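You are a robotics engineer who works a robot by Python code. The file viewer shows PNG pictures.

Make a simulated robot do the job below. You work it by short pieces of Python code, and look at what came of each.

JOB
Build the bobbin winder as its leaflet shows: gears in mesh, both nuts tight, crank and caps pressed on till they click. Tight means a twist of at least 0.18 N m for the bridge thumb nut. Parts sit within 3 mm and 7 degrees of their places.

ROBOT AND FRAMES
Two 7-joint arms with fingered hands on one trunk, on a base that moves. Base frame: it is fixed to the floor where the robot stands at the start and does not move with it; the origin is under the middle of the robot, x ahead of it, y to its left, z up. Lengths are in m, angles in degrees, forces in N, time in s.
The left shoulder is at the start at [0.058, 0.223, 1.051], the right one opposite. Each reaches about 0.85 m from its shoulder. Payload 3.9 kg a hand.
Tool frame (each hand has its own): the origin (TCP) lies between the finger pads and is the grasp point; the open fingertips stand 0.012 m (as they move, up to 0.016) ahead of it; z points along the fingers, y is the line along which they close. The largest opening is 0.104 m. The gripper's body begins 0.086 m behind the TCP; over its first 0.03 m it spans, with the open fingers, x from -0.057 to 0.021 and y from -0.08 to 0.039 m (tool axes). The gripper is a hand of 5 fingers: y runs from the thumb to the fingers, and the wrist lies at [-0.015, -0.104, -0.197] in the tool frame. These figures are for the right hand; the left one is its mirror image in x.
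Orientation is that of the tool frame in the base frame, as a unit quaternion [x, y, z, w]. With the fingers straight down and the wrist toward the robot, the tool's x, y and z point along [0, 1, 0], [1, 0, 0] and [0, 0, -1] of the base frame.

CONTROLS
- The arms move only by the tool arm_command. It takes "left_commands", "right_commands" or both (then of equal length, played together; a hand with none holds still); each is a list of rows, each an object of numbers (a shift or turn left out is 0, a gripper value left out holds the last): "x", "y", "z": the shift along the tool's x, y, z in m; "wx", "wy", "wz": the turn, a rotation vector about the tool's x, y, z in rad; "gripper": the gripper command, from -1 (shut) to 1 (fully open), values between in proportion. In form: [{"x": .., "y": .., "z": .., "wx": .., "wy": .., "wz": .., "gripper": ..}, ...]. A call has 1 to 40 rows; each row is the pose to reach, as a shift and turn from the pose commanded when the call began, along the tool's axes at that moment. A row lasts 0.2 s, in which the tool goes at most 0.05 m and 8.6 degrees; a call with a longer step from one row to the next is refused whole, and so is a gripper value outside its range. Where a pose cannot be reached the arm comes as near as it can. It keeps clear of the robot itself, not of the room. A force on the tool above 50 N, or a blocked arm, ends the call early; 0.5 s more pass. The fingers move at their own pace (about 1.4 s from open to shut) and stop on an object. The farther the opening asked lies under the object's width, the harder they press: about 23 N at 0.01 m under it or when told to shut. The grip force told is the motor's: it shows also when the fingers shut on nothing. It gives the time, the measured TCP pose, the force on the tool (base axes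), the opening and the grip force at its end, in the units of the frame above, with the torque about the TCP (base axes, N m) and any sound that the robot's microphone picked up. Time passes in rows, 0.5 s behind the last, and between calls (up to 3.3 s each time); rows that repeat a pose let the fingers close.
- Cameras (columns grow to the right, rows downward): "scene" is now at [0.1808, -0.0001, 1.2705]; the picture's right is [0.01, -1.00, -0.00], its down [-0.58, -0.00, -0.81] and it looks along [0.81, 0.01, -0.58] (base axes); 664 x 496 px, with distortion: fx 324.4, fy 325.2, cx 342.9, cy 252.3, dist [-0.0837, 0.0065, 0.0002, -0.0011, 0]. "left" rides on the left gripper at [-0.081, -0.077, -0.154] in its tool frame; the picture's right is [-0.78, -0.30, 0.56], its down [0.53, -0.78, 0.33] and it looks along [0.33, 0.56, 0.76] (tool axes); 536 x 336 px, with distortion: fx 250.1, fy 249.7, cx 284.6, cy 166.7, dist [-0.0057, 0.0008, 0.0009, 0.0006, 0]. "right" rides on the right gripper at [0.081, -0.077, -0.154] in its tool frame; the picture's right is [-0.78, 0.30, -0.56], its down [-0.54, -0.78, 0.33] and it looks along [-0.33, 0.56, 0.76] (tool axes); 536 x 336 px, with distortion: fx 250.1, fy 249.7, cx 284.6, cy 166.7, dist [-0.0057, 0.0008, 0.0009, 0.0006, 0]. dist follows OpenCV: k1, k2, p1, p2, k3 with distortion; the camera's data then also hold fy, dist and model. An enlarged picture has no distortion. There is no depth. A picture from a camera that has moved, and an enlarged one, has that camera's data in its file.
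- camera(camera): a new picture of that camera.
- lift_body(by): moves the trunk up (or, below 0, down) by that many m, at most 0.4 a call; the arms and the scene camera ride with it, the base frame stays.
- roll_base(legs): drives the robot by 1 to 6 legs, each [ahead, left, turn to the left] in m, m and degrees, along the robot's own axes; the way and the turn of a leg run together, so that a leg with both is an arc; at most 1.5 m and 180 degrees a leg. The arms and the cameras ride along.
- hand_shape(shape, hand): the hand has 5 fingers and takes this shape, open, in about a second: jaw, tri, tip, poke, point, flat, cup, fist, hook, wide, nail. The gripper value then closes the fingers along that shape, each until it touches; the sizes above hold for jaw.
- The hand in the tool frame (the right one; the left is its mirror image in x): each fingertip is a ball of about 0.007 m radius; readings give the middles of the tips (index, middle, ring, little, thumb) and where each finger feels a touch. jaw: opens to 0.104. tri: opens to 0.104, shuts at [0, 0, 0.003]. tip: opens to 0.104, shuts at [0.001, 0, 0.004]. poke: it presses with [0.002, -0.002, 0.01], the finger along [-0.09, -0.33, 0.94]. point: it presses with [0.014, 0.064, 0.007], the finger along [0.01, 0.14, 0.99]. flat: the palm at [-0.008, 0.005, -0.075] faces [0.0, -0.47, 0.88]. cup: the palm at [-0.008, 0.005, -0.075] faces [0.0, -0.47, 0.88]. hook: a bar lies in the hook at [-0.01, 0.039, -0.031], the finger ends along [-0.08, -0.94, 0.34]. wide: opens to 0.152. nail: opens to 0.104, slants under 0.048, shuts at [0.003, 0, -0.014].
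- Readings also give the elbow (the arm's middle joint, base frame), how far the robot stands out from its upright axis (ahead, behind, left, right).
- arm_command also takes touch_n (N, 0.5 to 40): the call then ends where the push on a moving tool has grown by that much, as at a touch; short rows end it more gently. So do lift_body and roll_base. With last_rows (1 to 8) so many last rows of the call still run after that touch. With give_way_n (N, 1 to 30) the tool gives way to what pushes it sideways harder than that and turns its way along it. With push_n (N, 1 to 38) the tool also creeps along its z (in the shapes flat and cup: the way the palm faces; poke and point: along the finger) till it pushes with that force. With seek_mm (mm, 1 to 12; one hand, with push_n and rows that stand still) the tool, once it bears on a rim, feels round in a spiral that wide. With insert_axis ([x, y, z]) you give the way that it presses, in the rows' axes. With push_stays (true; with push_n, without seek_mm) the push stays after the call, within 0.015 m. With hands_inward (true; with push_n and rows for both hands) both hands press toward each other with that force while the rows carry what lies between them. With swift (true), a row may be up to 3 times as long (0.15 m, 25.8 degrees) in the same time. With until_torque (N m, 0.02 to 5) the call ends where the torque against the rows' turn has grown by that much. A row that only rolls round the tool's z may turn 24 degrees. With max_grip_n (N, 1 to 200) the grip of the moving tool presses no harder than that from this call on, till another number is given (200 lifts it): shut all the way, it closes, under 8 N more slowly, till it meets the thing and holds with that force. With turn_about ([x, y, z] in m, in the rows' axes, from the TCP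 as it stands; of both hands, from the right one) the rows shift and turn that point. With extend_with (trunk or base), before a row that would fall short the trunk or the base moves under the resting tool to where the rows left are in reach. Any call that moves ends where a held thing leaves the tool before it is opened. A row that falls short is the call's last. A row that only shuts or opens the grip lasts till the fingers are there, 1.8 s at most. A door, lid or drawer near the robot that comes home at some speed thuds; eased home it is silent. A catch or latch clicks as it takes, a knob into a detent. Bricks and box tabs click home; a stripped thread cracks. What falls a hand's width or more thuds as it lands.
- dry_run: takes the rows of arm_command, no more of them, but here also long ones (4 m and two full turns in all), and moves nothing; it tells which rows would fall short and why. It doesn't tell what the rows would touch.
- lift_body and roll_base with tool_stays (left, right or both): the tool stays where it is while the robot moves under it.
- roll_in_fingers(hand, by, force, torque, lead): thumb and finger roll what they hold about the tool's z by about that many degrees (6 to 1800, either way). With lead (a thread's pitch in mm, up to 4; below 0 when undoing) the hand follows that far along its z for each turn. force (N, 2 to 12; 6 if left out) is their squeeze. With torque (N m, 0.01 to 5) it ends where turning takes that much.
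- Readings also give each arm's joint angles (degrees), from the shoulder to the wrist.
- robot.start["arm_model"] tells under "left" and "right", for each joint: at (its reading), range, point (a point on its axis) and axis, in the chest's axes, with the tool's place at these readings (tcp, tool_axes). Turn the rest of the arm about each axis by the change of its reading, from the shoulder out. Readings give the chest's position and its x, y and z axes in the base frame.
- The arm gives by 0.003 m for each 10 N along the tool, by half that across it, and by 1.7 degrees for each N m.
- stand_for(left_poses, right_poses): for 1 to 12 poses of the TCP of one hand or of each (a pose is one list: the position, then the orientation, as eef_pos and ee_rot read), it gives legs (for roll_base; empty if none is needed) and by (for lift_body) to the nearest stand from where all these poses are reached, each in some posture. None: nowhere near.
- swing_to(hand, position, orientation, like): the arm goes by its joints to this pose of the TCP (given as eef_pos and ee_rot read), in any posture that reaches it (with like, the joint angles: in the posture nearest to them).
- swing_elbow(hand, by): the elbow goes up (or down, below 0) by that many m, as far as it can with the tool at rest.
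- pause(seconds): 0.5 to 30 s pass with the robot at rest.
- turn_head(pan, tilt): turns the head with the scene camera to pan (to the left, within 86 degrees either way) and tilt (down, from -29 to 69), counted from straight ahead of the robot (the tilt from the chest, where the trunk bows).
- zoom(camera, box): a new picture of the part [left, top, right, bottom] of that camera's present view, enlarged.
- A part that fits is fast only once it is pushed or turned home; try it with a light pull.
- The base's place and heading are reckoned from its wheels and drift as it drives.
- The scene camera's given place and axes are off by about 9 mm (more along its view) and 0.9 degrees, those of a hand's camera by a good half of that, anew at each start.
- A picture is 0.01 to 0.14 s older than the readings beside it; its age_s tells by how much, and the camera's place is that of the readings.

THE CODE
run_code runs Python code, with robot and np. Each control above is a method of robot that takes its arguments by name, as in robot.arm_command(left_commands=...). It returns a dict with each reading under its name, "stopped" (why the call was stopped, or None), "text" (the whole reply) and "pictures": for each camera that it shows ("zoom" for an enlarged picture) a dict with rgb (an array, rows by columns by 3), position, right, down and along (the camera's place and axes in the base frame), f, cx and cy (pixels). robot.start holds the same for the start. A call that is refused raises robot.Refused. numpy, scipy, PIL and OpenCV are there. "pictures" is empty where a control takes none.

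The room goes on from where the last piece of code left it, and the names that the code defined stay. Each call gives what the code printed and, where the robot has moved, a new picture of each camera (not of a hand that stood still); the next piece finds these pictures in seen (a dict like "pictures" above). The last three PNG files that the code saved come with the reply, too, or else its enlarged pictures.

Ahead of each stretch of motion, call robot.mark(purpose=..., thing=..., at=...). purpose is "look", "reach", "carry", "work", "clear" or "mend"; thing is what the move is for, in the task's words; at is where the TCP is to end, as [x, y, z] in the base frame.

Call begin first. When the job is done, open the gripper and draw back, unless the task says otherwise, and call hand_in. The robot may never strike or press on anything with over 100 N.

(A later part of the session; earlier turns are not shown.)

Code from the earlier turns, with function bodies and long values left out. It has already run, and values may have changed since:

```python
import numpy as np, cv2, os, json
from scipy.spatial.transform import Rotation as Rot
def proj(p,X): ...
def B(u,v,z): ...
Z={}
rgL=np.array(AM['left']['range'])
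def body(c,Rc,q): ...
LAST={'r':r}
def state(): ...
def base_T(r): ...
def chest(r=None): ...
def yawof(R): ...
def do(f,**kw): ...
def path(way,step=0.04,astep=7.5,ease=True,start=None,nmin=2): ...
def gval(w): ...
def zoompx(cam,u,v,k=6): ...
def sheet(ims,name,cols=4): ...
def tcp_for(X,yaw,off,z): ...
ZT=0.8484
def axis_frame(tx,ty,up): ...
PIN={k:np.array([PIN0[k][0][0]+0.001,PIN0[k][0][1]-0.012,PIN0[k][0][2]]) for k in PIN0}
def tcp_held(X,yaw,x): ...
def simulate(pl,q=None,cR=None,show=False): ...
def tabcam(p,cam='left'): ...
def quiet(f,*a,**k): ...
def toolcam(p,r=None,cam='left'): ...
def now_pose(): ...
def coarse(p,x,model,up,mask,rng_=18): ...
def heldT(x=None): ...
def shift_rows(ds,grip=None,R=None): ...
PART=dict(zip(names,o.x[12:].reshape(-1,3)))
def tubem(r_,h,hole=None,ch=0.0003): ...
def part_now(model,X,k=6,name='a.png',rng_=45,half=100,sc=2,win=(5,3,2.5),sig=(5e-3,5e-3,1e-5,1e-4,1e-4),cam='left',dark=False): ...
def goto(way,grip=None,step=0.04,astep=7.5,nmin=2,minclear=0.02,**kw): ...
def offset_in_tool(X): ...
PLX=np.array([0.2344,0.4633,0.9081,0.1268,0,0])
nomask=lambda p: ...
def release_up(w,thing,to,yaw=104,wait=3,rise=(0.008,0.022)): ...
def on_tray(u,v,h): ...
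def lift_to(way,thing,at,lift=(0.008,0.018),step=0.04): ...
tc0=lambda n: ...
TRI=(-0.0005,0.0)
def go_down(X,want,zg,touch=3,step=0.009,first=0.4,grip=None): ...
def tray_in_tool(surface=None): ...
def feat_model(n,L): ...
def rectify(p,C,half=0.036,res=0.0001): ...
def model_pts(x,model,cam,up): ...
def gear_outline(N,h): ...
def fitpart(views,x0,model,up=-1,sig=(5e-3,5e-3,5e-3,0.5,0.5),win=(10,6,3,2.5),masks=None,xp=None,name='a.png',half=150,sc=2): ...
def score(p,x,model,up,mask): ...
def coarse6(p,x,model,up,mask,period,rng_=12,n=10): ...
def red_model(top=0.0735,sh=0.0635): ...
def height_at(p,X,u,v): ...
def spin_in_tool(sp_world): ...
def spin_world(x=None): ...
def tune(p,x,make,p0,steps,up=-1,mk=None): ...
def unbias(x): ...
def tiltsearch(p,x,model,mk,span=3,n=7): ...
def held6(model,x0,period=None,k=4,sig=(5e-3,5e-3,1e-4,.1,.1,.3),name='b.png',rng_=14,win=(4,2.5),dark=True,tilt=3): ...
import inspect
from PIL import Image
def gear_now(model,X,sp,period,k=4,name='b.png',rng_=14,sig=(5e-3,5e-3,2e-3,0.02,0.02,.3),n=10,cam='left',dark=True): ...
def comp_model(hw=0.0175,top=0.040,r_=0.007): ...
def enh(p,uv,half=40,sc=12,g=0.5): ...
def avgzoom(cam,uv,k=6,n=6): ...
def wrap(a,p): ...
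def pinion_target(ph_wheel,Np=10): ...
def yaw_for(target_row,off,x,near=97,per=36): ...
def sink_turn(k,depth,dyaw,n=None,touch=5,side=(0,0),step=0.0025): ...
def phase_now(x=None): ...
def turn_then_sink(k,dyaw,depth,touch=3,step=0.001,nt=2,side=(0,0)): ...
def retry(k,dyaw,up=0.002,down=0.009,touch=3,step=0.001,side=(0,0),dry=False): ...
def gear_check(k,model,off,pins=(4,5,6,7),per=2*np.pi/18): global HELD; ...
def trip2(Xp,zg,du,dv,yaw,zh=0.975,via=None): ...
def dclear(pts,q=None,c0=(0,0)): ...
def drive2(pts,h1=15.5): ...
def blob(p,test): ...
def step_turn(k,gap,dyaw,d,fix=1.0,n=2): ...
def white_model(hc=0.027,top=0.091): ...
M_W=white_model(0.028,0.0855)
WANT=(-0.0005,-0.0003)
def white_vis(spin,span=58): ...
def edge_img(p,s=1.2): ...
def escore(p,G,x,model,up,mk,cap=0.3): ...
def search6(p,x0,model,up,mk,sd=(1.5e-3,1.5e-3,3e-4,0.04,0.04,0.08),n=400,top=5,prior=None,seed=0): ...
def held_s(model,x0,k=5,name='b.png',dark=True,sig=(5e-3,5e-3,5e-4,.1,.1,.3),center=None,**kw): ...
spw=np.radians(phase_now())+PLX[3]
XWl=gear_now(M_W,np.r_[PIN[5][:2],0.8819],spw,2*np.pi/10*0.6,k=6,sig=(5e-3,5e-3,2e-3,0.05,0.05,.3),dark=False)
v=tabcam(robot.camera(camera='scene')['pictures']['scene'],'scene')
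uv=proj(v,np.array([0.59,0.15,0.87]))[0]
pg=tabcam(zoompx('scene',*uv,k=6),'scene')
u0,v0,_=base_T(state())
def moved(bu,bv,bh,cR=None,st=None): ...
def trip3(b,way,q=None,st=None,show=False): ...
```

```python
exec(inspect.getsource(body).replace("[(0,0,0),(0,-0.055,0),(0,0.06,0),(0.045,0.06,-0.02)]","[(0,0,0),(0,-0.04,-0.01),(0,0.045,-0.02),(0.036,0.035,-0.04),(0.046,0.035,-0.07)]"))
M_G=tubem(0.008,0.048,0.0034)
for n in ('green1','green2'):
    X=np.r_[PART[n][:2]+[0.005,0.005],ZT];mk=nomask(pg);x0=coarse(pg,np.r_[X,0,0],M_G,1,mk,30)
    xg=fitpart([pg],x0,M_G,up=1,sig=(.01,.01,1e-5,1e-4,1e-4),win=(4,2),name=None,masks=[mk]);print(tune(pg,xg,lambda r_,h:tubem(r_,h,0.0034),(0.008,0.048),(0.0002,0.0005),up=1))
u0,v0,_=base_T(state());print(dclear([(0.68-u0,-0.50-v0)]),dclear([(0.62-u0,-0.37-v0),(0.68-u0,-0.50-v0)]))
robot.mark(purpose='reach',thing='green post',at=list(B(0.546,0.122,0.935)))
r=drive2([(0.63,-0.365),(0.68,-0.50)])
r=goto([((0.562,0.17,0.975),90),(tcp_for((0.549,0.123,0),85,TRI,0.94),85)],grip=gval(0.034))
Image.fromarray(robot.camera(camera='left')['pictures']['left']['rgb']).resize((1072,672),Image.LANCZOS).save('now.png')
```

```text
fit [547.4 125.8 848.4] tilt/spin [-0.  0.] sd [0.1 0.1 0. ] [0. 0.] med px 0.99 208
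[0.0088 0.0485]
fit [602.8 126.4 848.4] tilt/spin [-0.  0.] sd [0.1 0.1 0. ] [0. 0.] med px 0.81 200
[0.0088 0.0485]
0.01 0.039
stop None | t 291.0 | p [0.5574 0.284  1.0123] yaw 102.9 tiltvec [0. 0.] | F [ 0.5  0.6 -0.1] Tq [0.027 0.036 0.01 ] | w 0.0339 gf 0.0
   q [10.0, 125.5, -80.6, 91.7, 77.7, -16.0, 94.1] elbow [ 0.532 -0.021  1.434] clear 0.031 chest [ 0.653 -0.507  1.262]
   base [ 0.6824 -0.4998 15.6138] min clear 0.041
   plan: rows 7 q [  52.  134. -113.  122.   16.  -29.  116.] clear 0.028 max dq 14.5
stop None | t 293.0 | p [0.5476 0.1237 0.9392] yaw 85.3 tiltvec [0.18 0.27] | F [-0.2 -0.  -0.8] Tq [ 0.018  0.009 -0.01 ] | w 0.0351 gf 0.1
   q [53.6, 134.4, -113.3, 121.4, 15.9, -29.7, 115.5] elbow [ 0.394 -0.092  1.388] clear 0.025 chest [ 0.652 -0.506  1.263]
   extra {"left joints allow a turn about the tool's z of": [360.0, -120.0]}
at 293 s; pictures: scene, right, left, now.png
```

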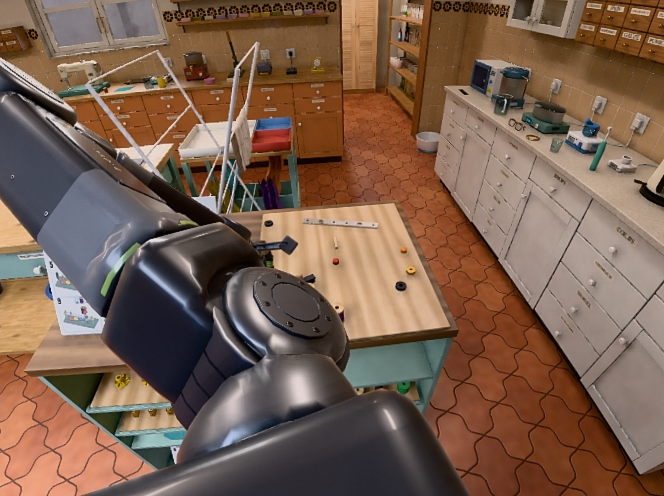

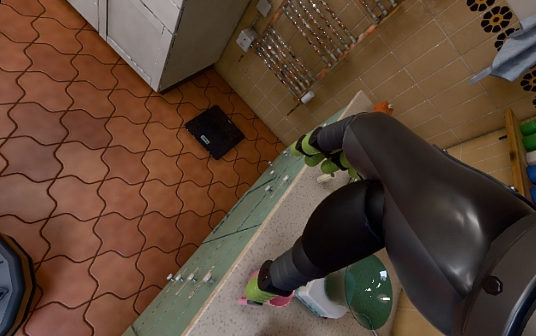

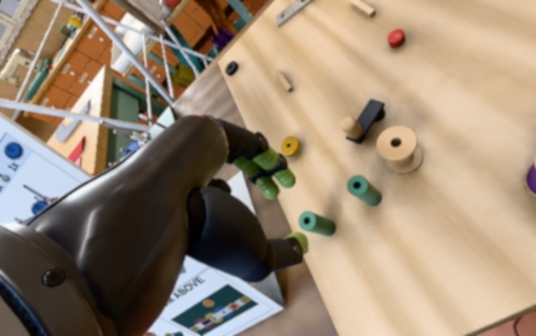

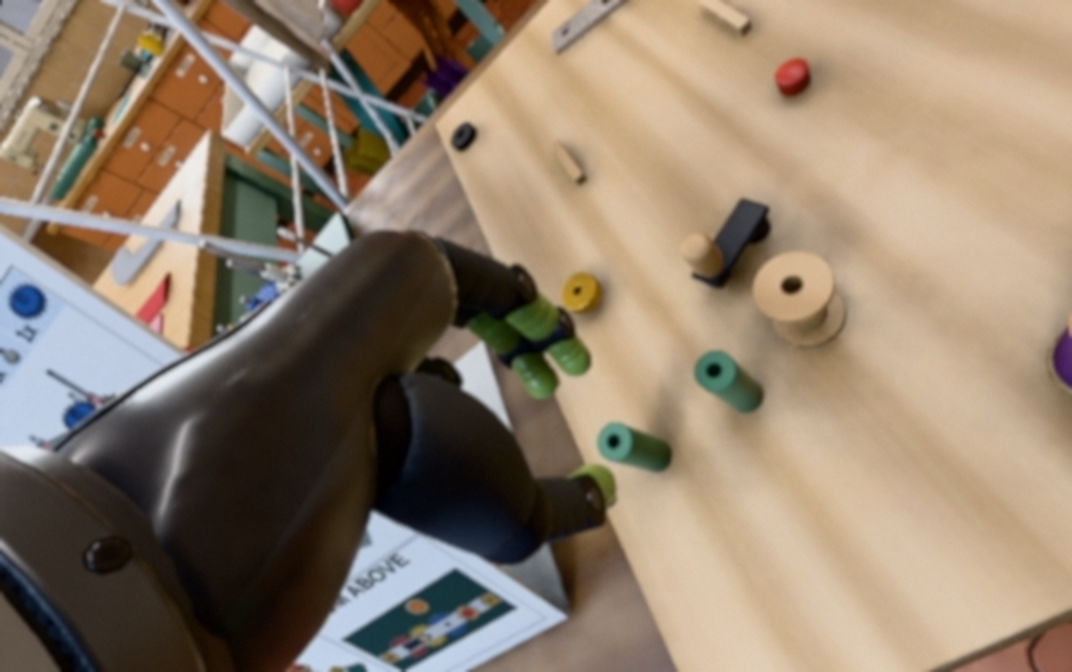

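```python
M_G=tubem(0.009,0.0485,0.0034)
X=on_tray(307,221,0.0485);X=part_now(M_G,X,rng_=15,half=130,sc=2,name='a.png',sig=(5e-3,5e-3,1e-3,1e-4,1e-4));print(offset_in_tool(X))
print(tune(LAST['part'],np.r_[X,0,0],lambda r_,h:tubem(r_,h,0.0034),(0.009,0.0485),(0.0002,0.0005),up=1))
Z['above']=tabcam(zoompx('left',212,310,5));Z['crankA']=tabcam(zoompx('left',365,122,6));Z['woodA']=tabcam(zoompx('left',400,148,6));Z['nut1B']=tabcam(zoompx('left',290,146,6))
sheet([Z[k]['rgb'] for k in('above','crankA','woodA','nut1B')],'b.png',2)
```

```text
fit [543.5 127.2 846.4] tilt/spin [ 0. -0.] sd [0.2 0.2 0.5] [0. 0.] med px 0.19 171
[0.0044 0.0018 0.0933]
[0.0088 0.049 ]
at 293 s; pictures: a.png, b.png
```

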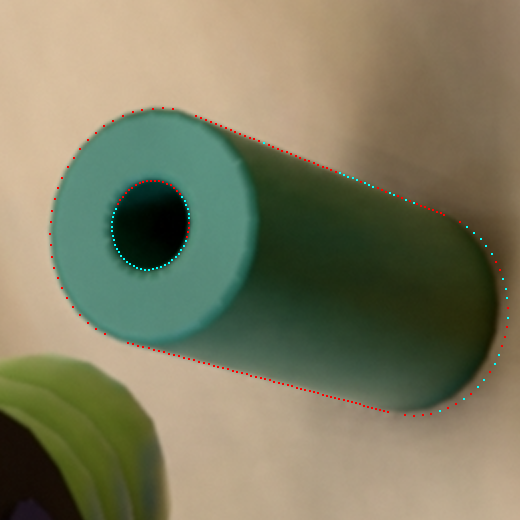

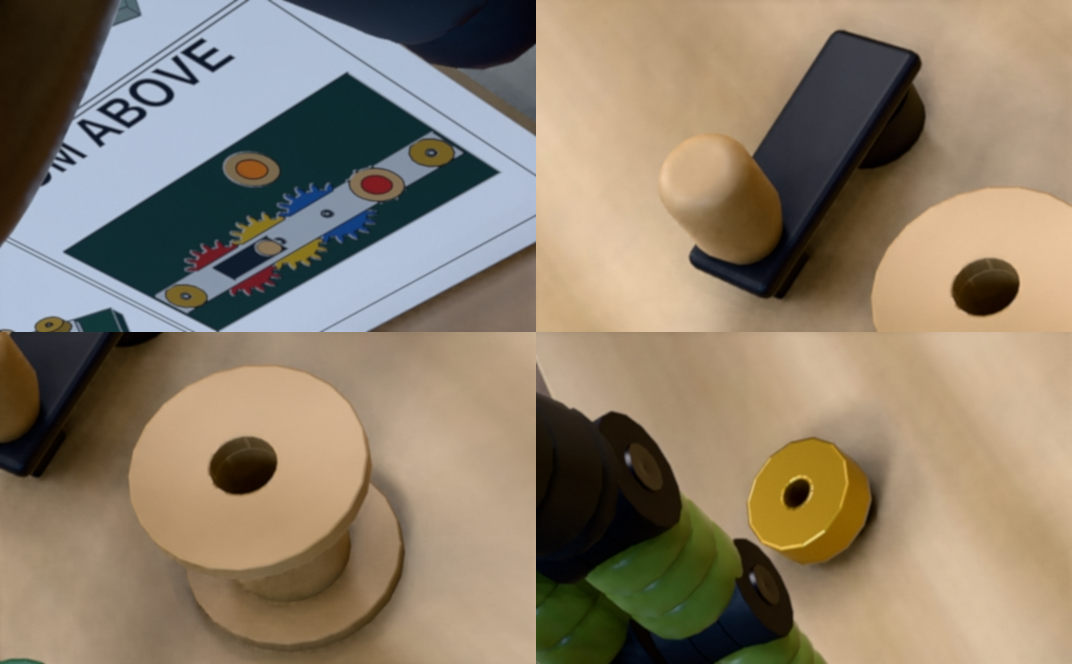

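```python
p=LAST['part'];mk=nomask(p)
xg=quiet(fitpart,[p],np.r_[X+[-0.0006,0.0005,0.0015],0,0],tubem(0.009,0.047,0.0034),up=1,sig=(5e-3,5e-3,1e-3,1e-4,1e-4),win=(6,4,2.5),name=None,masks=[mk]);print(xg)
for h_ in (0.046,0.0465,0.047,0.0475,0.048):
    print(h_,end=' ');xx=fitpart([p],xg,tubem(0.0089,h_,0.0034),up=1,sig=(5e-3,5e-3,1e-3,1e-4,1e-4),win=(4,2.5),name=None,masks=[mk])
M_G=tubem(0.0089,0.047,0.0034)
X=quiet(fitpart,[p],xg,M_G,up=1,sig=(5e-3,5e-3,1e-3,1e-4,1e-4),win=(4,2.5),name=None,masks=[mk])[:3]
robot.mark(purpose='reach',thing='green post',at=list(B(X[0],X[1],0.890)))
r=go_down(X,WANT,0.890,touch=None)
ZS=[];zt=tray_in_tool();off=offset_in_tool(X);print(off,zt)
def held_g(model,x0,k=5,name='b.png',sig=(5e-3,5e-3,7e-4,.1,.1),sd=(1.2e-3,1.2e-3,3e-4,0.03,0.03),mask=None,**kw):
    v=toolcam(robot.camera(camera='left')['pictures']['left']);x0=np.array(x0,float);uv=proj(v,model_pts(x0,model,v['position'],-1)[0]);u,w=(uv.min(0)+uv.max(0))/2
    p=toolcam(zoompx('left',u,w,k));mk=(mask or padmask)(p['rgb']);LAST['held']=p;LAST['mk']=mk
    x=search6(p,x0,model,-1,mk,sd=sd,**kw)
    return fitpart([p],x,model,sig=sig,win=(3,2),half=None,sc=2,name=name,masks=[mk],xp=np.r_[x[:2],x0[2],x[3:]])
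def padmask(rgb):
    a=rgb.astype(float);R_,G_,B_=a[...,0],a[...,1],a[...,2]
    m=(G_>R_*1.05)&(G_>B_*1.6)&(R_>B_*1.15)&(G_>55);m=cv2.morphologyEx(m.astype(np.uint8),cv2.MORPH_OPEN,np.ones((7,7),np.uint8))
    return cv2.dilate(m,np.ones((5,5),np.uint8))>0
H0=held_g(M_G,np.r_[off[:2],zt,0,0],sd=(1e-3,1e-3,3e-4,0.005,0.005))
```

```text
[ 0.5433  0.1275  0.8472  0.     -0.    ]
0.046 fit [543.9 126.9 849.6] tilt/spin [ 0. -0.] sd [0.2 0.2 0.4] [0. 0.] med px 0.24 228
0.0465 fit [543.8 127.  848.9] tilt/spin [ 0. -0.] sd [0.2 0.2 0.4] [0. 0.] med px 0.16 230
0.047 fit [543.6 127.2 848.1] tilt/spin [ 0. -0.] sd [0.2 0.2 0.4] [0. 0.] med px 0.23 232
0.0475 fit [543.5 127.3 847.4] tilt/spin [ 0. -0.] sd [0.2 0.2 0.4] [0. 0.] med px 0.23 232
0.048 fit [543.5 127.3 847. ] tilt/spin [ 0. -0.] sd [0.2 0.2 0.5] [0. 0.] med px 0.22 234
stop None | t 294.8 | p [0.5435 0.1257 0.8896] yaw 84.9 tiltvec [0.2  0.16] | F [-0.  -0.6  0.4] Tq [-0.009 -0.005 -0.05 ] | w 0.0351 gf 0.1
   q [63.2, 129.5, -124.3, 116.1, 7.1, -31.2, 119.7] elbow [ 0.385 -0.076  1.343] clear 0.013 chest [ 0.653 -0.506  1.263]
   extra {"left joints allow a turn about the tool's z of": [360.0, -120.0]}
[0.0011 0.0014 0.0428] 0.04186063176503363
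   search [np.float64(0.993), np.float64(0.993), np.float64(0.993), np.float64(0.993), np.float64(0.993)]
fit [-0.2  0.8 42. ] tilt/spin [-0.2  0.4] sd [0.2 0.2 0.4] [0.2 0.2] med px 0.1 232
at 295 s; pictures: scene, left, b.png
```

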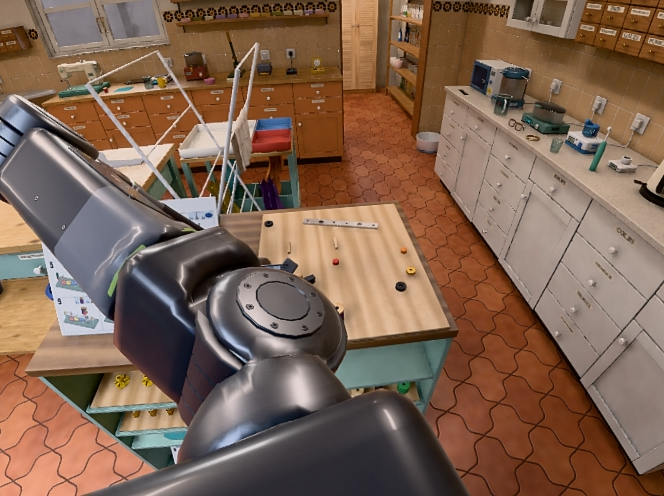

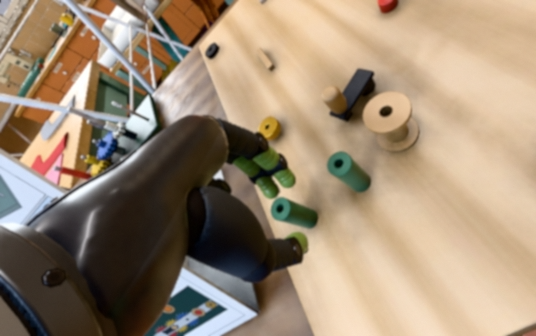

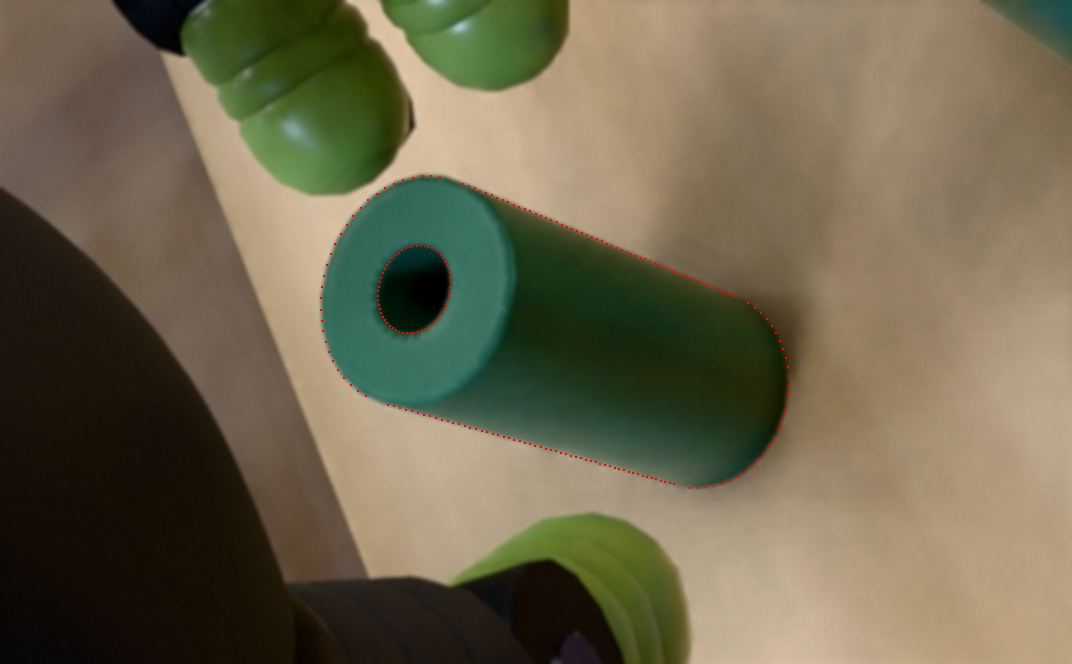

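```python
exec(inspect.getsource(lift_to).replace("step=0.04)","step=0.04,minclear=0.02)").replace("assert m>0.02","assert m>minclear"))
row={'x':0.0003,'y':0.001}
r=do('arm_command',left_commands=[dict(row),dict(row,gripper=-1)],max_grip_n=12)
assert r['left_gripper_width']>0.006
H1=H0.copy();H1[:2]-=[0.0003,0.001]
u,v,h=base_T(state())
r=lift_to([((0.556,0.14,0.955),88),((u-0.105,v+0.785,1.03),102)],'green post',(PIN[1][0],PIN[1][1],0.90),minclear=0.008)
HELD=held_g(M_G,H1,sd=(2e-3,2e-3,3e-4,0.05,0.05));print(state()['left_fingertips'])
```

```text
stop None | t 296.4 | p [0.5436 0.1263 0.8891] yaw 84.9 tiltvec [0.09 0.13] | F [-0.4  0.5 -0.3] Tq [-0.027  0.009  0.03 ] | w 0.0112 gf 2.2
   q [63.2, 129.3, -124.3, 116.0, 7.2, -31.2, 119.7] elbow [ 0.388 -0.073  1.342] clear 0.014 chest [ 0.652 -0.506  1.263]
   extra {'left_touch': [[-0.0032, 0.0037, 0.0049], None, None, None, None], "left joints allow a turn about the tool's z of": [360.0, -120.0]}
   plan [  9. 127. -77.  93.  82. -19.  90.] 0.018 12.9
stop None | t 299.0 | p [0.576  0.2873 1.0278] yaw 101.7 tiltvec [-0.1 -0.4] | F [-0.4  0.3 -0.5] Tq [ 0.005 -0.009  0.01 ] | w 0.006 gf 5.0
   q [5.4, 127.5, -76.5, 91.9, 86.3, -15.5, 87.6] elbow [ 0.549 -0.027  1.451] clear 0.049 chest [ 0.653 -0.506  1.262]
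   extra {'left_touch': [None, [0.0089, 0.0071, 0.0048], None, None, [0.0025, -0.0059, 0.0027]], "left joints allow a turn about the tool's z of": [10.0, -110.0]}
   search [np.float64(0.398), np.float64(0.398), np.float64(0.392), np.float64(0.39), np.float64(0.322)]
fit [ 2.7  0.4 42.1] tilt/spin [-3.4 -0.9] sd [0.2 0.2 0.6] [0.2 0.2] med px 0.62 123
[[-0.0069, 0.0002, 0.0032], [0.0087, 0.0118, 0.0031], [0.0241, -0.0051, -0.0656], [0.0369, -0.0067, -0.0702], [-0.0017, -0.0107, 0.003]]
at 299 s; pictures: scene, left, b.png
```

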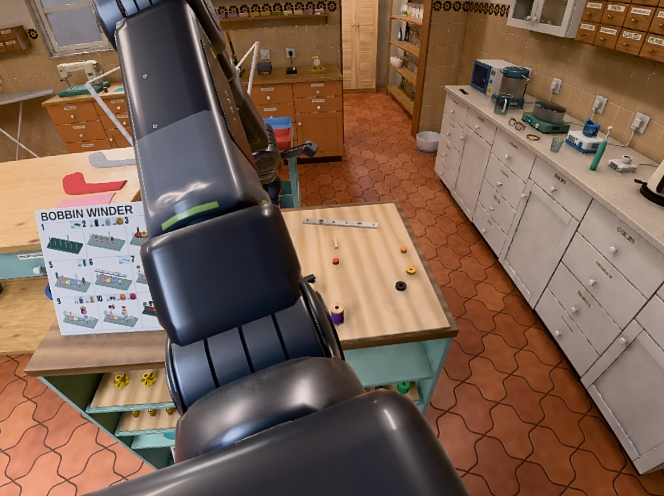

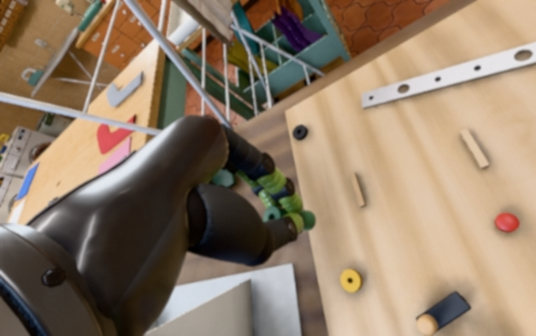

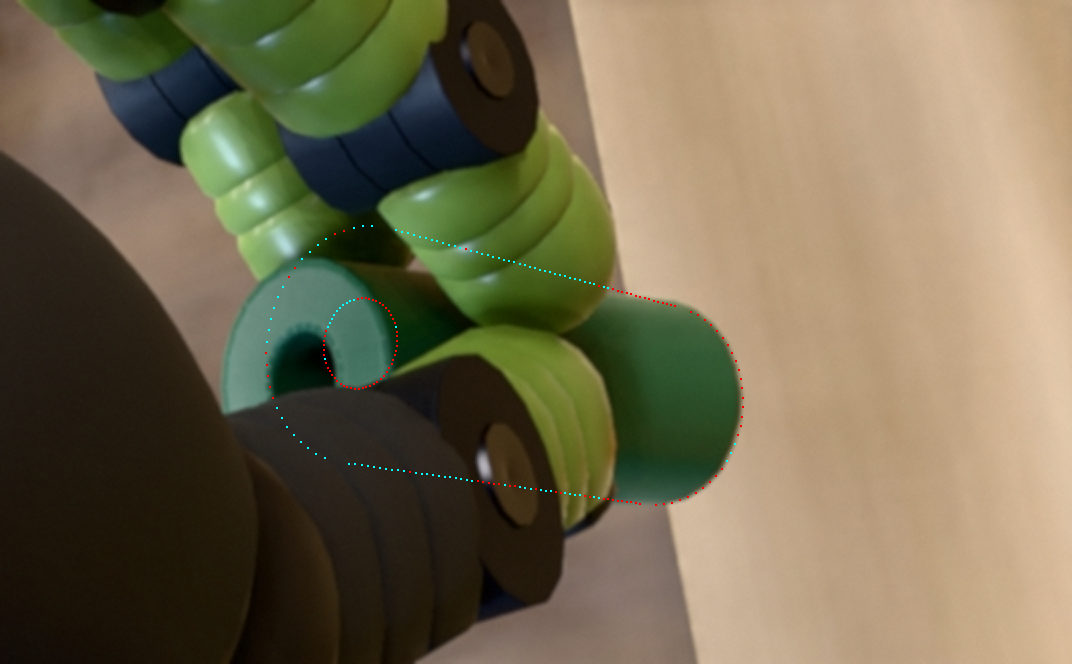

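```python
def handmask(rgb):
    a=rgb.astype(float);m=padmask(rgb);g=(a.max(2)-a.min(2)<22)&(a.max(2)<85)&(a[...,1]<a[...,0]*1.15)
    g=cv2.morphologyEx(g.astype(np.uint8),cv2.MORPH_OPEN,np.ones((9,9),np.uint8));return m|(cv2.dilate(g,np.ones((5,5),np.uint8))>0)
HELD=held_g(M_G,np.r_[0.004,0.002,0.041,-0.08,-0.10],sd=(2e-3,2e-3,1e-3,0.05,0.05),mask=handmask,n=1500,sig=(5e-3,5e-3,2e-3,.2,.2))
print(HELD[:3]+0.0385*axis_frame(HELD[3],HELD[4],-1)[2])
```

```text
search [np.float64(0.509), np.float64(0.505), np.float64(0.493), np.float64(0.492), np.float64(0.49)]
fit [ 1.8  0.1 41.4] tilt/spin [-2.9 -8.8] sd [0.3 0.3 0.8] [0.3 0.3] med px 0.18 133
[ 0.0077 -0.0019  0.0034]
at 299 s; pictures: b.png
```

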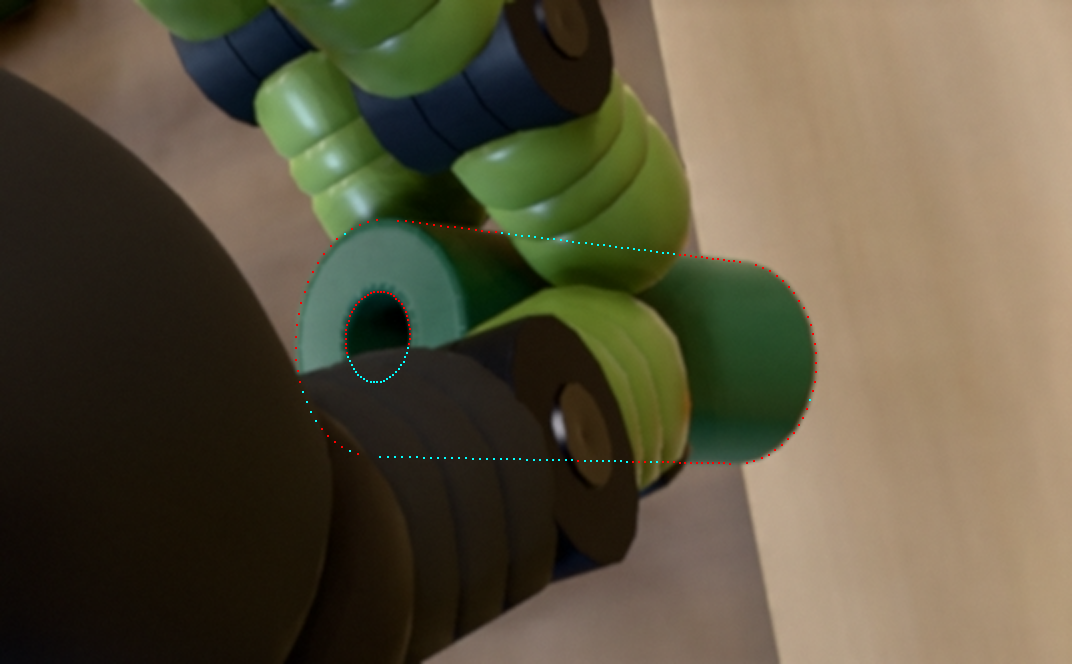

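```python
XS=np.array([0.595,0.300,ZT])
p1,R1=tcp_held(XS+[0,0,0.006],100,HELD)
robot.mark(purpose='mend',thing='green post',at=list(B(*p1)))
r=goto([(p1,R1)],step=0.04)
HELD=held_g(M_G,HELD,sd=(2e-3,2e-3,1e-3,0.05,0.05),mask=handmask,n=1000,sig=(5e-3,5e-3,2e-3,.2,.2))
b,ax=heldT(HELD);print(b,np.degrees(ax[:2]),state()['left_fingertips'])
```

```text
plan: rows 6 q [ -3. 105. -62.  77.  73. -29.  91.] clear 0.056 max dq 5.2
stop None | t 300.6 | p [0.6016 0.3033 0.8971] yaw 100.6 tiltvec [-8.33 -4.26] | F [-0.9  0.1 -0.8] Tq [-0.014  0.027  0.01 ] | w 0.006 gf 5.5
   q [-1.5, 104.9, -62.9, 76.5, 73.1, -29.6, 90.3] elbow [0.56 0.03 1.33] clear 0.106 chest [ 0.654 -0.506  1.263]
   extra {'left_touch': [None, [0.0087, 0.0077, 0.0042], None, None, [0.003, -0.0055, 0.0024]], "left joints allow a turn about the tool's z of": [20.0, -80.0]}
   search [np.float64(0.482), np.float64(0.469), np.float64(0.467), np.float64(0.463), np.float64(0.428)]
fit [ 1.6  0.5 41.6] tilt/spin [-3.3 -9.4] sd [0.3 0.3 0.7] [0.3 0.3] med px 0.23 131
[0.5943 0.3023 0.8574] [-0.3351 -0.6008] [[-0.0069, 0.0002, 0.0032], [0.0087, 0.0118, 0.0031], [0.0241, -0.0051, -0.0656], [0.0369, -0.0067, -0.0702], [-0.0017, -0.0107, 0.003]]
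at 301 s; pictures: scene, left, b.png
```

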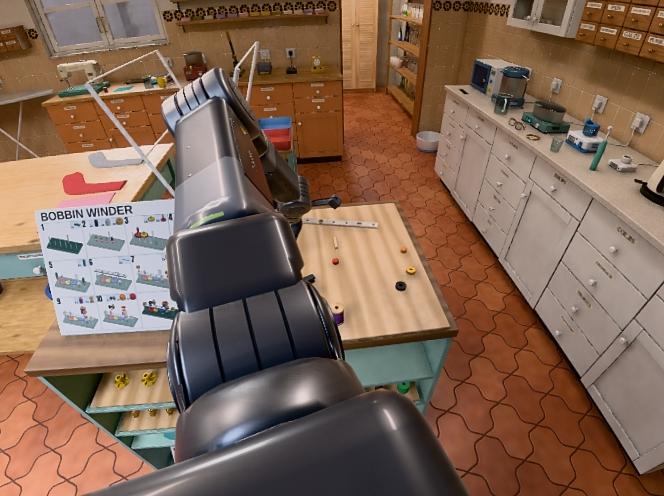

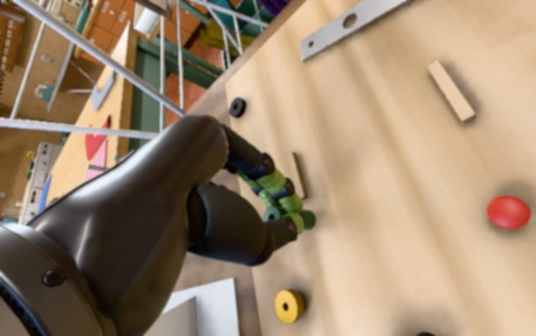

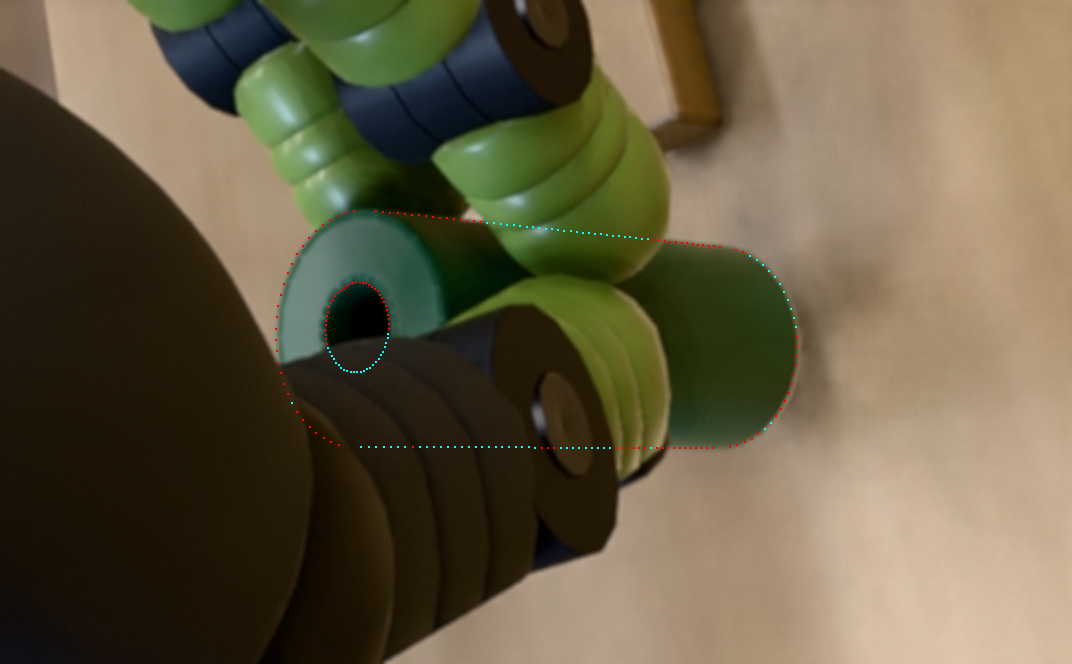

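```python
r=do('arm_command',left_commands=shift_rows([(0,0,-z_) for z_ in (0.003,0.0055,0.007,0.008,0.009,0.010,0.011)]),touch_n=1.5)
b,ax=heldT(HELD)
r=do('arm_command',left_commands=[{'gripper':gval(0.038)}])
X=np.r_[b[:2],ZT];vv=tabcam(robot.camera(camera='left')['pictures']['left']);p=tabcam(zoompx('left',*proj(vv,X+[0,0,0.025])[0],5));mk=handmask(p['rgb'])
x=search6(p,np.r_[X,0,0],M_G,1,mk,sd=(2e-3,2e-3,3e-4,0.002,0.002));X=fitpart([p],x,M_G,up=1,sig=(5e-3,5e-3,1e-3,0.01,0.01),win=(3,2),half=None,name='b.png',masks=[mk])[:3];print(offset_in_tool(X+[0,0,0.0385]))
```

```text
stop stopped in row 7 (left hand): the force on the tool changed by as much as was asked; the commanded pose now lies on the row's line, as far along as the tool got | t 302.5 | p [0.6009 0.301  0.8869] yaw 100.6 tiltvec [-8.33 -4.26] | F [-0.3  0.2  0.5] Tq [0.022 0.022 0.   ] | w 0.0075 gf 5.5
   q [-1.6, 103.5, -62.8, 75.8, 71.3, -29.7, 91.6] elbow [0.555 0.034 1.322] clear 0.107 chest [ 0.654 -0.506  1.263]
   extra {'left_touch': [None, [0.0086, 0.0065, 0.0037], None, None, [0.0032, -0.0068, 0.0033]], "left joints allow a turn about the tool's z of": [20.0, -80.0], 'stopped in row 7 (left hand)': "the force on the tool changed by as much as was asked; the commanded pose now lies on the row's line, as far along as the tool got"}
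stop None | t 304.3 | p [0.6008 0.3011 0.8866] yaw 100.6 tiltvec [-8.18 -4.33] | F [ 0.1  0.  -0.2] Tq [ 0.013 -0.004 -0.02 ] | w 0.0394 gf 0.0
   q [-1.6, 103.5, -62.8, 75.8, 71.3, -29.6, 91.6] elbow [0.555 0.034 1.322] clear 0.107 chest [ 0.654 -0.506  1.263]
   extra {'left_mean force': [-0.13, -0.2, 0.16], 'right_mean force': [-0.04, 0.02, -0.08], "left joints allow a turn about the tool's z of": [20.0, -80.0]}
   search [np.float64(0.991), np.float64(0.991), np.float64(0.99), np.float64(0.99), np.float64(0.99)]
fit [594.1 298.6 848.1] tilt/spin [0.2 0.2] sd [0.3 0.1 0.4] [0.1 0.2] med px 0.14 210
[ 0.0081 -0.0022  0.0023]
at 304 s; pictures: scene, left, b.png
```

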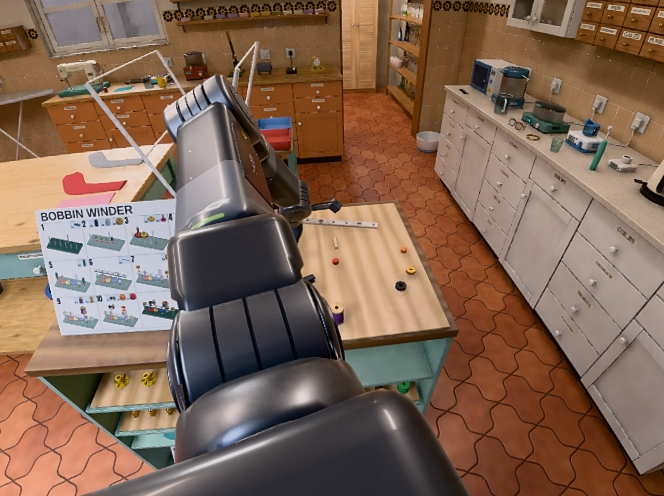

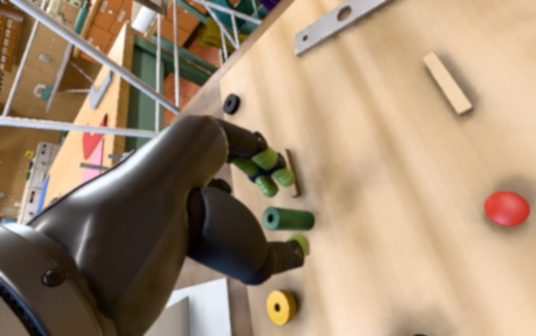

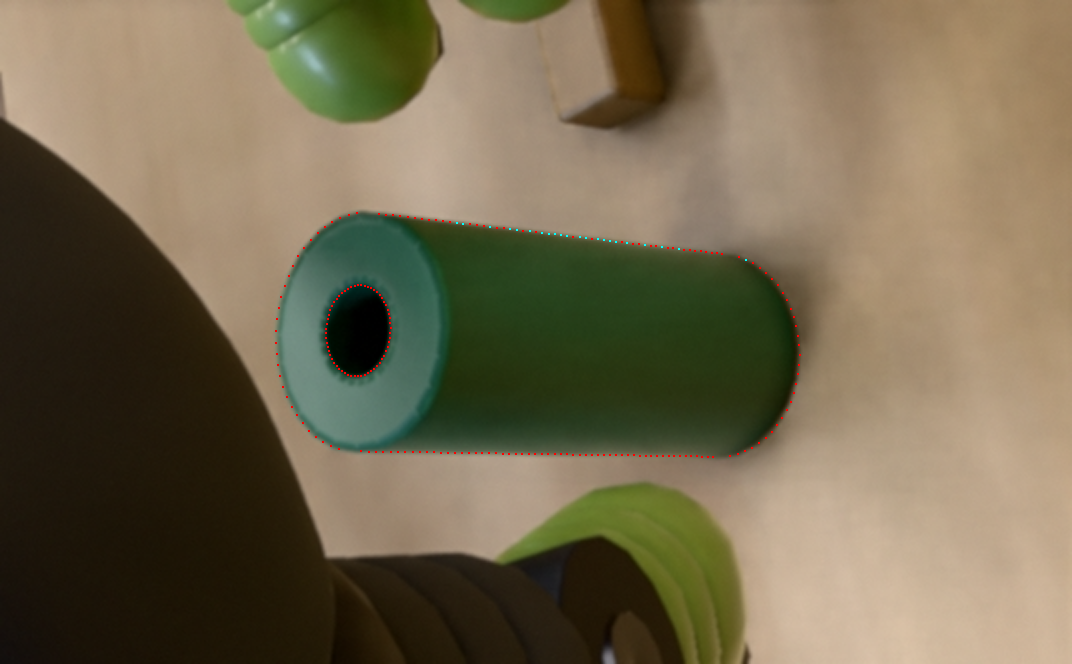

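```python
WANT=(-0.002,-0.0005)
r=goto([(tcp_for(X,101,WANT,0.889),101)],grip=gval(0.032),astep=5)
ZS=[];zt=tray_in_tool();off=offset_in_tool(X)
H0=held_g(M_G,np.r_[off[:2],zt,0,0],sd=(1.5e-3,1.5e-3,3e-4,0.005,0.005),mask=handmask,name=None);print(zt,state()['left_fingertips'])
```

```text
plan: rows 2 q [  4. 106. -75.  81.  51. -19. 119.] clear 0.075 max dq 15.4
stop None | t 305.3 | p [0.5916 0.2992 0.8886] yaw 100.9 tiltvec [0. 0.] | F [ 0.1 -0.9  0.2] Tq [ 0.    -0.022  0.01 ] | w 0.0334 gf 0.0
   q [3.9, 106.1, -74.8, 80.5, 51.0, -18.7, 118.9] elbow [0.546 0.029 1.337] clear 0.074 chest [ 0.654 -0.506  1.263]
   extra {"left joints allow a turn about the tool's z of": [80.0, -100.0]}
   search [np.float64(0.976), np.float64(0.976), np.float64(0.976), np.float64(0.975), np.float64(0.972)]
fit [-2.  -1.2 41. ] tilt/spin [-0.3  0.1] sd [0.2 0.2 0.4] [0.2 0.2] med px 0.16 213
0.041019052360111274 [[-0.0096, 0.0236, 0.0038], [0.0092, 0.0231, 0.0042], [0.0252, -0.0064, -0.0568], [0.0357, -0.0077, -0.0621], [0.0, -0.0237, 0.003]]
at 305 s; pictures: scene, left, 1187_zoom.png
```

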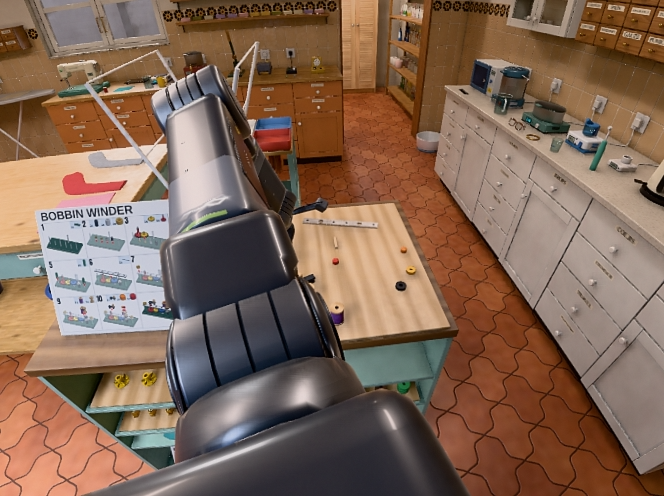

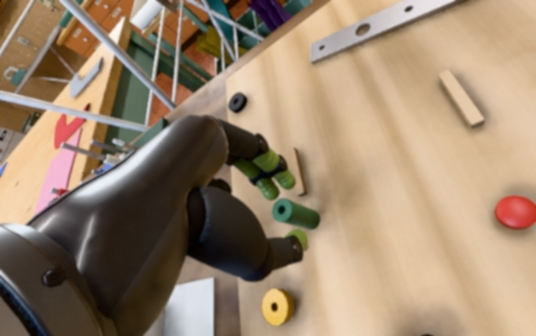

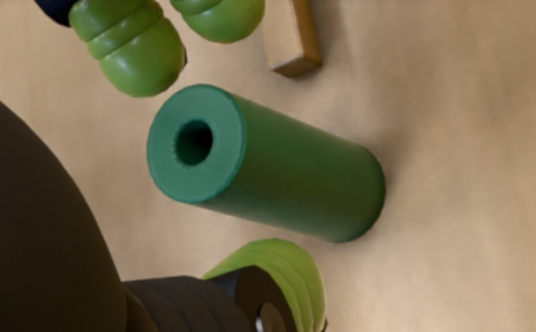

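```python
g=gval(0.009)
r=do('arm_command',left_commands=[{'gripper':g}]*3,max_grip_n=14)
H1=held_g(M_G,H0,sd=(1.5e-3,1.5e-3,3e-4,0.03,0.03),mask=handmask);print(state()['left_fingertips'])
```

```text
stop None | t 307.5 | p [0.5913 0.2992 0.889 ] yaw 100.9 tiltvec [0.11 0.04] | F [-0.4 -0.5 -0.3] Tq [-0.022  0.022 -0.02 ] | w 0.0119 gf 7.0
   q [4.0, 106.2, -75.0, 80.5, 51.0, -18.6, 119.0] elbow [0.546 0.029 1.337] clear 0.072 chest [ 0.654 -0.506  1.263]
   extra {'left_mean force': [-0.04, -0.03, 0.0], 'left_touch': [[-0.0046, 0.0082, 0.0025], [0.0054, 0.0069, 0.0028], None, None, [-0.0002, -0.0065, 0.0031]], 'right_mean force': [0.04, 0.12, -0.1], "left joints allow a turn about the tool's z of": [80.0, -100.0]}
   search [np.float64(0.776), np.float64(0.776), np.float64(0.775), np.float64(0.775), np.float64(0.771)]
fit [-1.7 -1.1 41. ] tilt/spin [1.6 0.9] sd [0.2 0.2 0.5] [0.2 0.2] med px 0.22 196
[[-0.0095, 0.0121, 0.0041], [0.0088, 0.0103, 0.0033], [0.0246, -0.0078, -0.0635], [0.0359, -0.007, -0.0691], [-0.0004, -0.0129, 0.0021]]
at 307 s; pictures: scene, left, b.png
```

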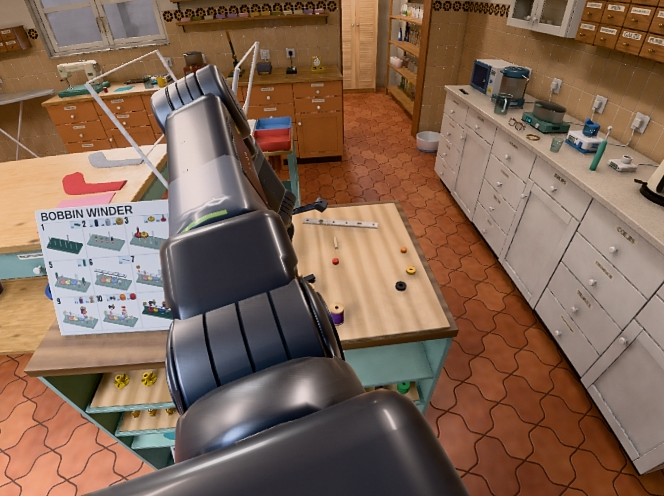

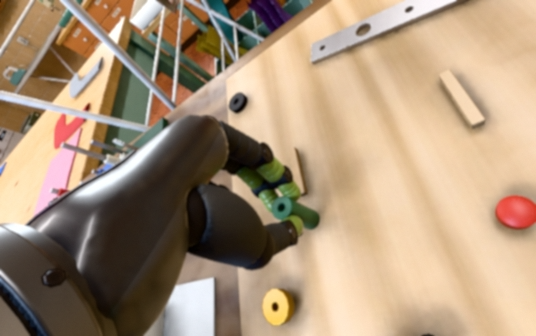

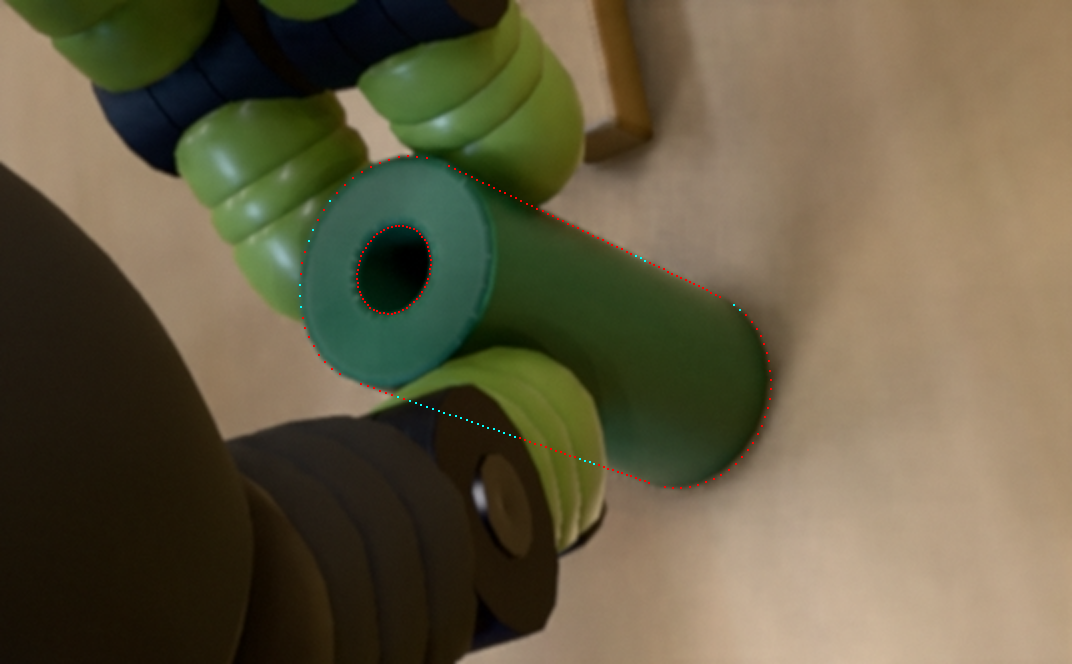

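```python
u,v,h=base_T(state())
r=lift_to([((u-0.095,v+0.785,1.028),102)],'green post',(PIN[1][0],PIN[1][1],0.897))
HELD=held_g(M_G,H1,sd=(1.5e-3,1.5e-3,3e-4,0.03,0.03),mask=handmask,name=None)
assert all(t is not None for t in [r['left_touch'][i] for i in (0,1,4)])
r=drive2([(0.63,-0.365),(0.225,-0.322)])
HELD=held_g(M_G,HELD,sd=(1.5e-3,1.5e-3,3e-4,0.03,0.03),mask=handmask)
vv=tabcam(robot.camera(camera='left')['pictures']['left'])
print({k:proj(vv,PIN[k])[0].round(0) for k in PIN})
Image.fromarray(vv['rgb']).resize((1072,672),Image.LANCZOS).save('now.png')
```

```text
plan [-13. 131. -73.  93.  87.  -5.  99.] 0.06 7.6
stop None | t 309.7 | p [0.5862 0.2828 1.0273] yaw 101.6 tiltvec [ 0.08 -0.22] | F [-0.4 -0.3  0.7] Tq [0.036 0.018 0.01 ] | w 0.0119 gf 5.0
   q [-13.9, 131.1, -73.1, 93.2, 89.0, -3.3, 97.1] elbow [ 0.617 -0.017  1.458] clear 0.058 chest [ 0.654 -0.506  1.263]
   extra {'left_touch': [[-0.0047, 0.0086, 0.0034], [0.0052, 0.0076, 0.003], None, None, [-0.0001, -0.0072, 0.0022]], "left joints allow a turn about the tool's z of": [120.0, -120.0]}
   search [np.float64(0.802), np.float64(0.802), np.float64(0.802), np.float64(0.802), np.float64(0.801)]
fit [-2.  -1.5 41.1] tilt/spin [1.4 0.1] sd [0.2 0.2 0.5] [0.2 0.2] med px 0.13 182
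stop None | t 314.1 | p [0.1373 0.4616 1.0272] yaw 102.1 tiltvec [ 0.04 -0.11] | F [ 0.4 -0.2 -0.5] Tq [ 0.022  0.    -0.02 ] | w 0.0106 gf 4.0
   q [-13.7, 131.1, -72.9, 93.2, 86.3, -4.0, 100.1] elbow [0.165 0.162 1.458] clear 0.119 chest [ 0.204 -0.328  1.262]
   extra {'left_touch': [[-0.0051, 0.0085, 0.0038], [0.0051, 0.0078, 0.004], None, None, [-0.0004, -0.0062, 0.0026]]}
   base [ 0.2351 -0.3211 15.7138] min clear 0.057
   search [np.float64(0.802), np.float64(0.802), np.float64(0.802), np.float64(0.801), np.float64(0.796)]
fit [-3.6 -1.6 41.3] tilt/spin [ 1.5 -1.5] sd [0.2 0.2 0.5] [0.2 0.2] med px 0.14 188
{1: array([334., 237.]), 2: array([380., 225.]), 3: array([416., 207.]), 4: array([461., 189.]), 5: array([511., 174.]), 6: array([583., 137.]), 7: array([427., 136.])}
at 314 s; pictures: scene, right, left, b.png, now.png
```

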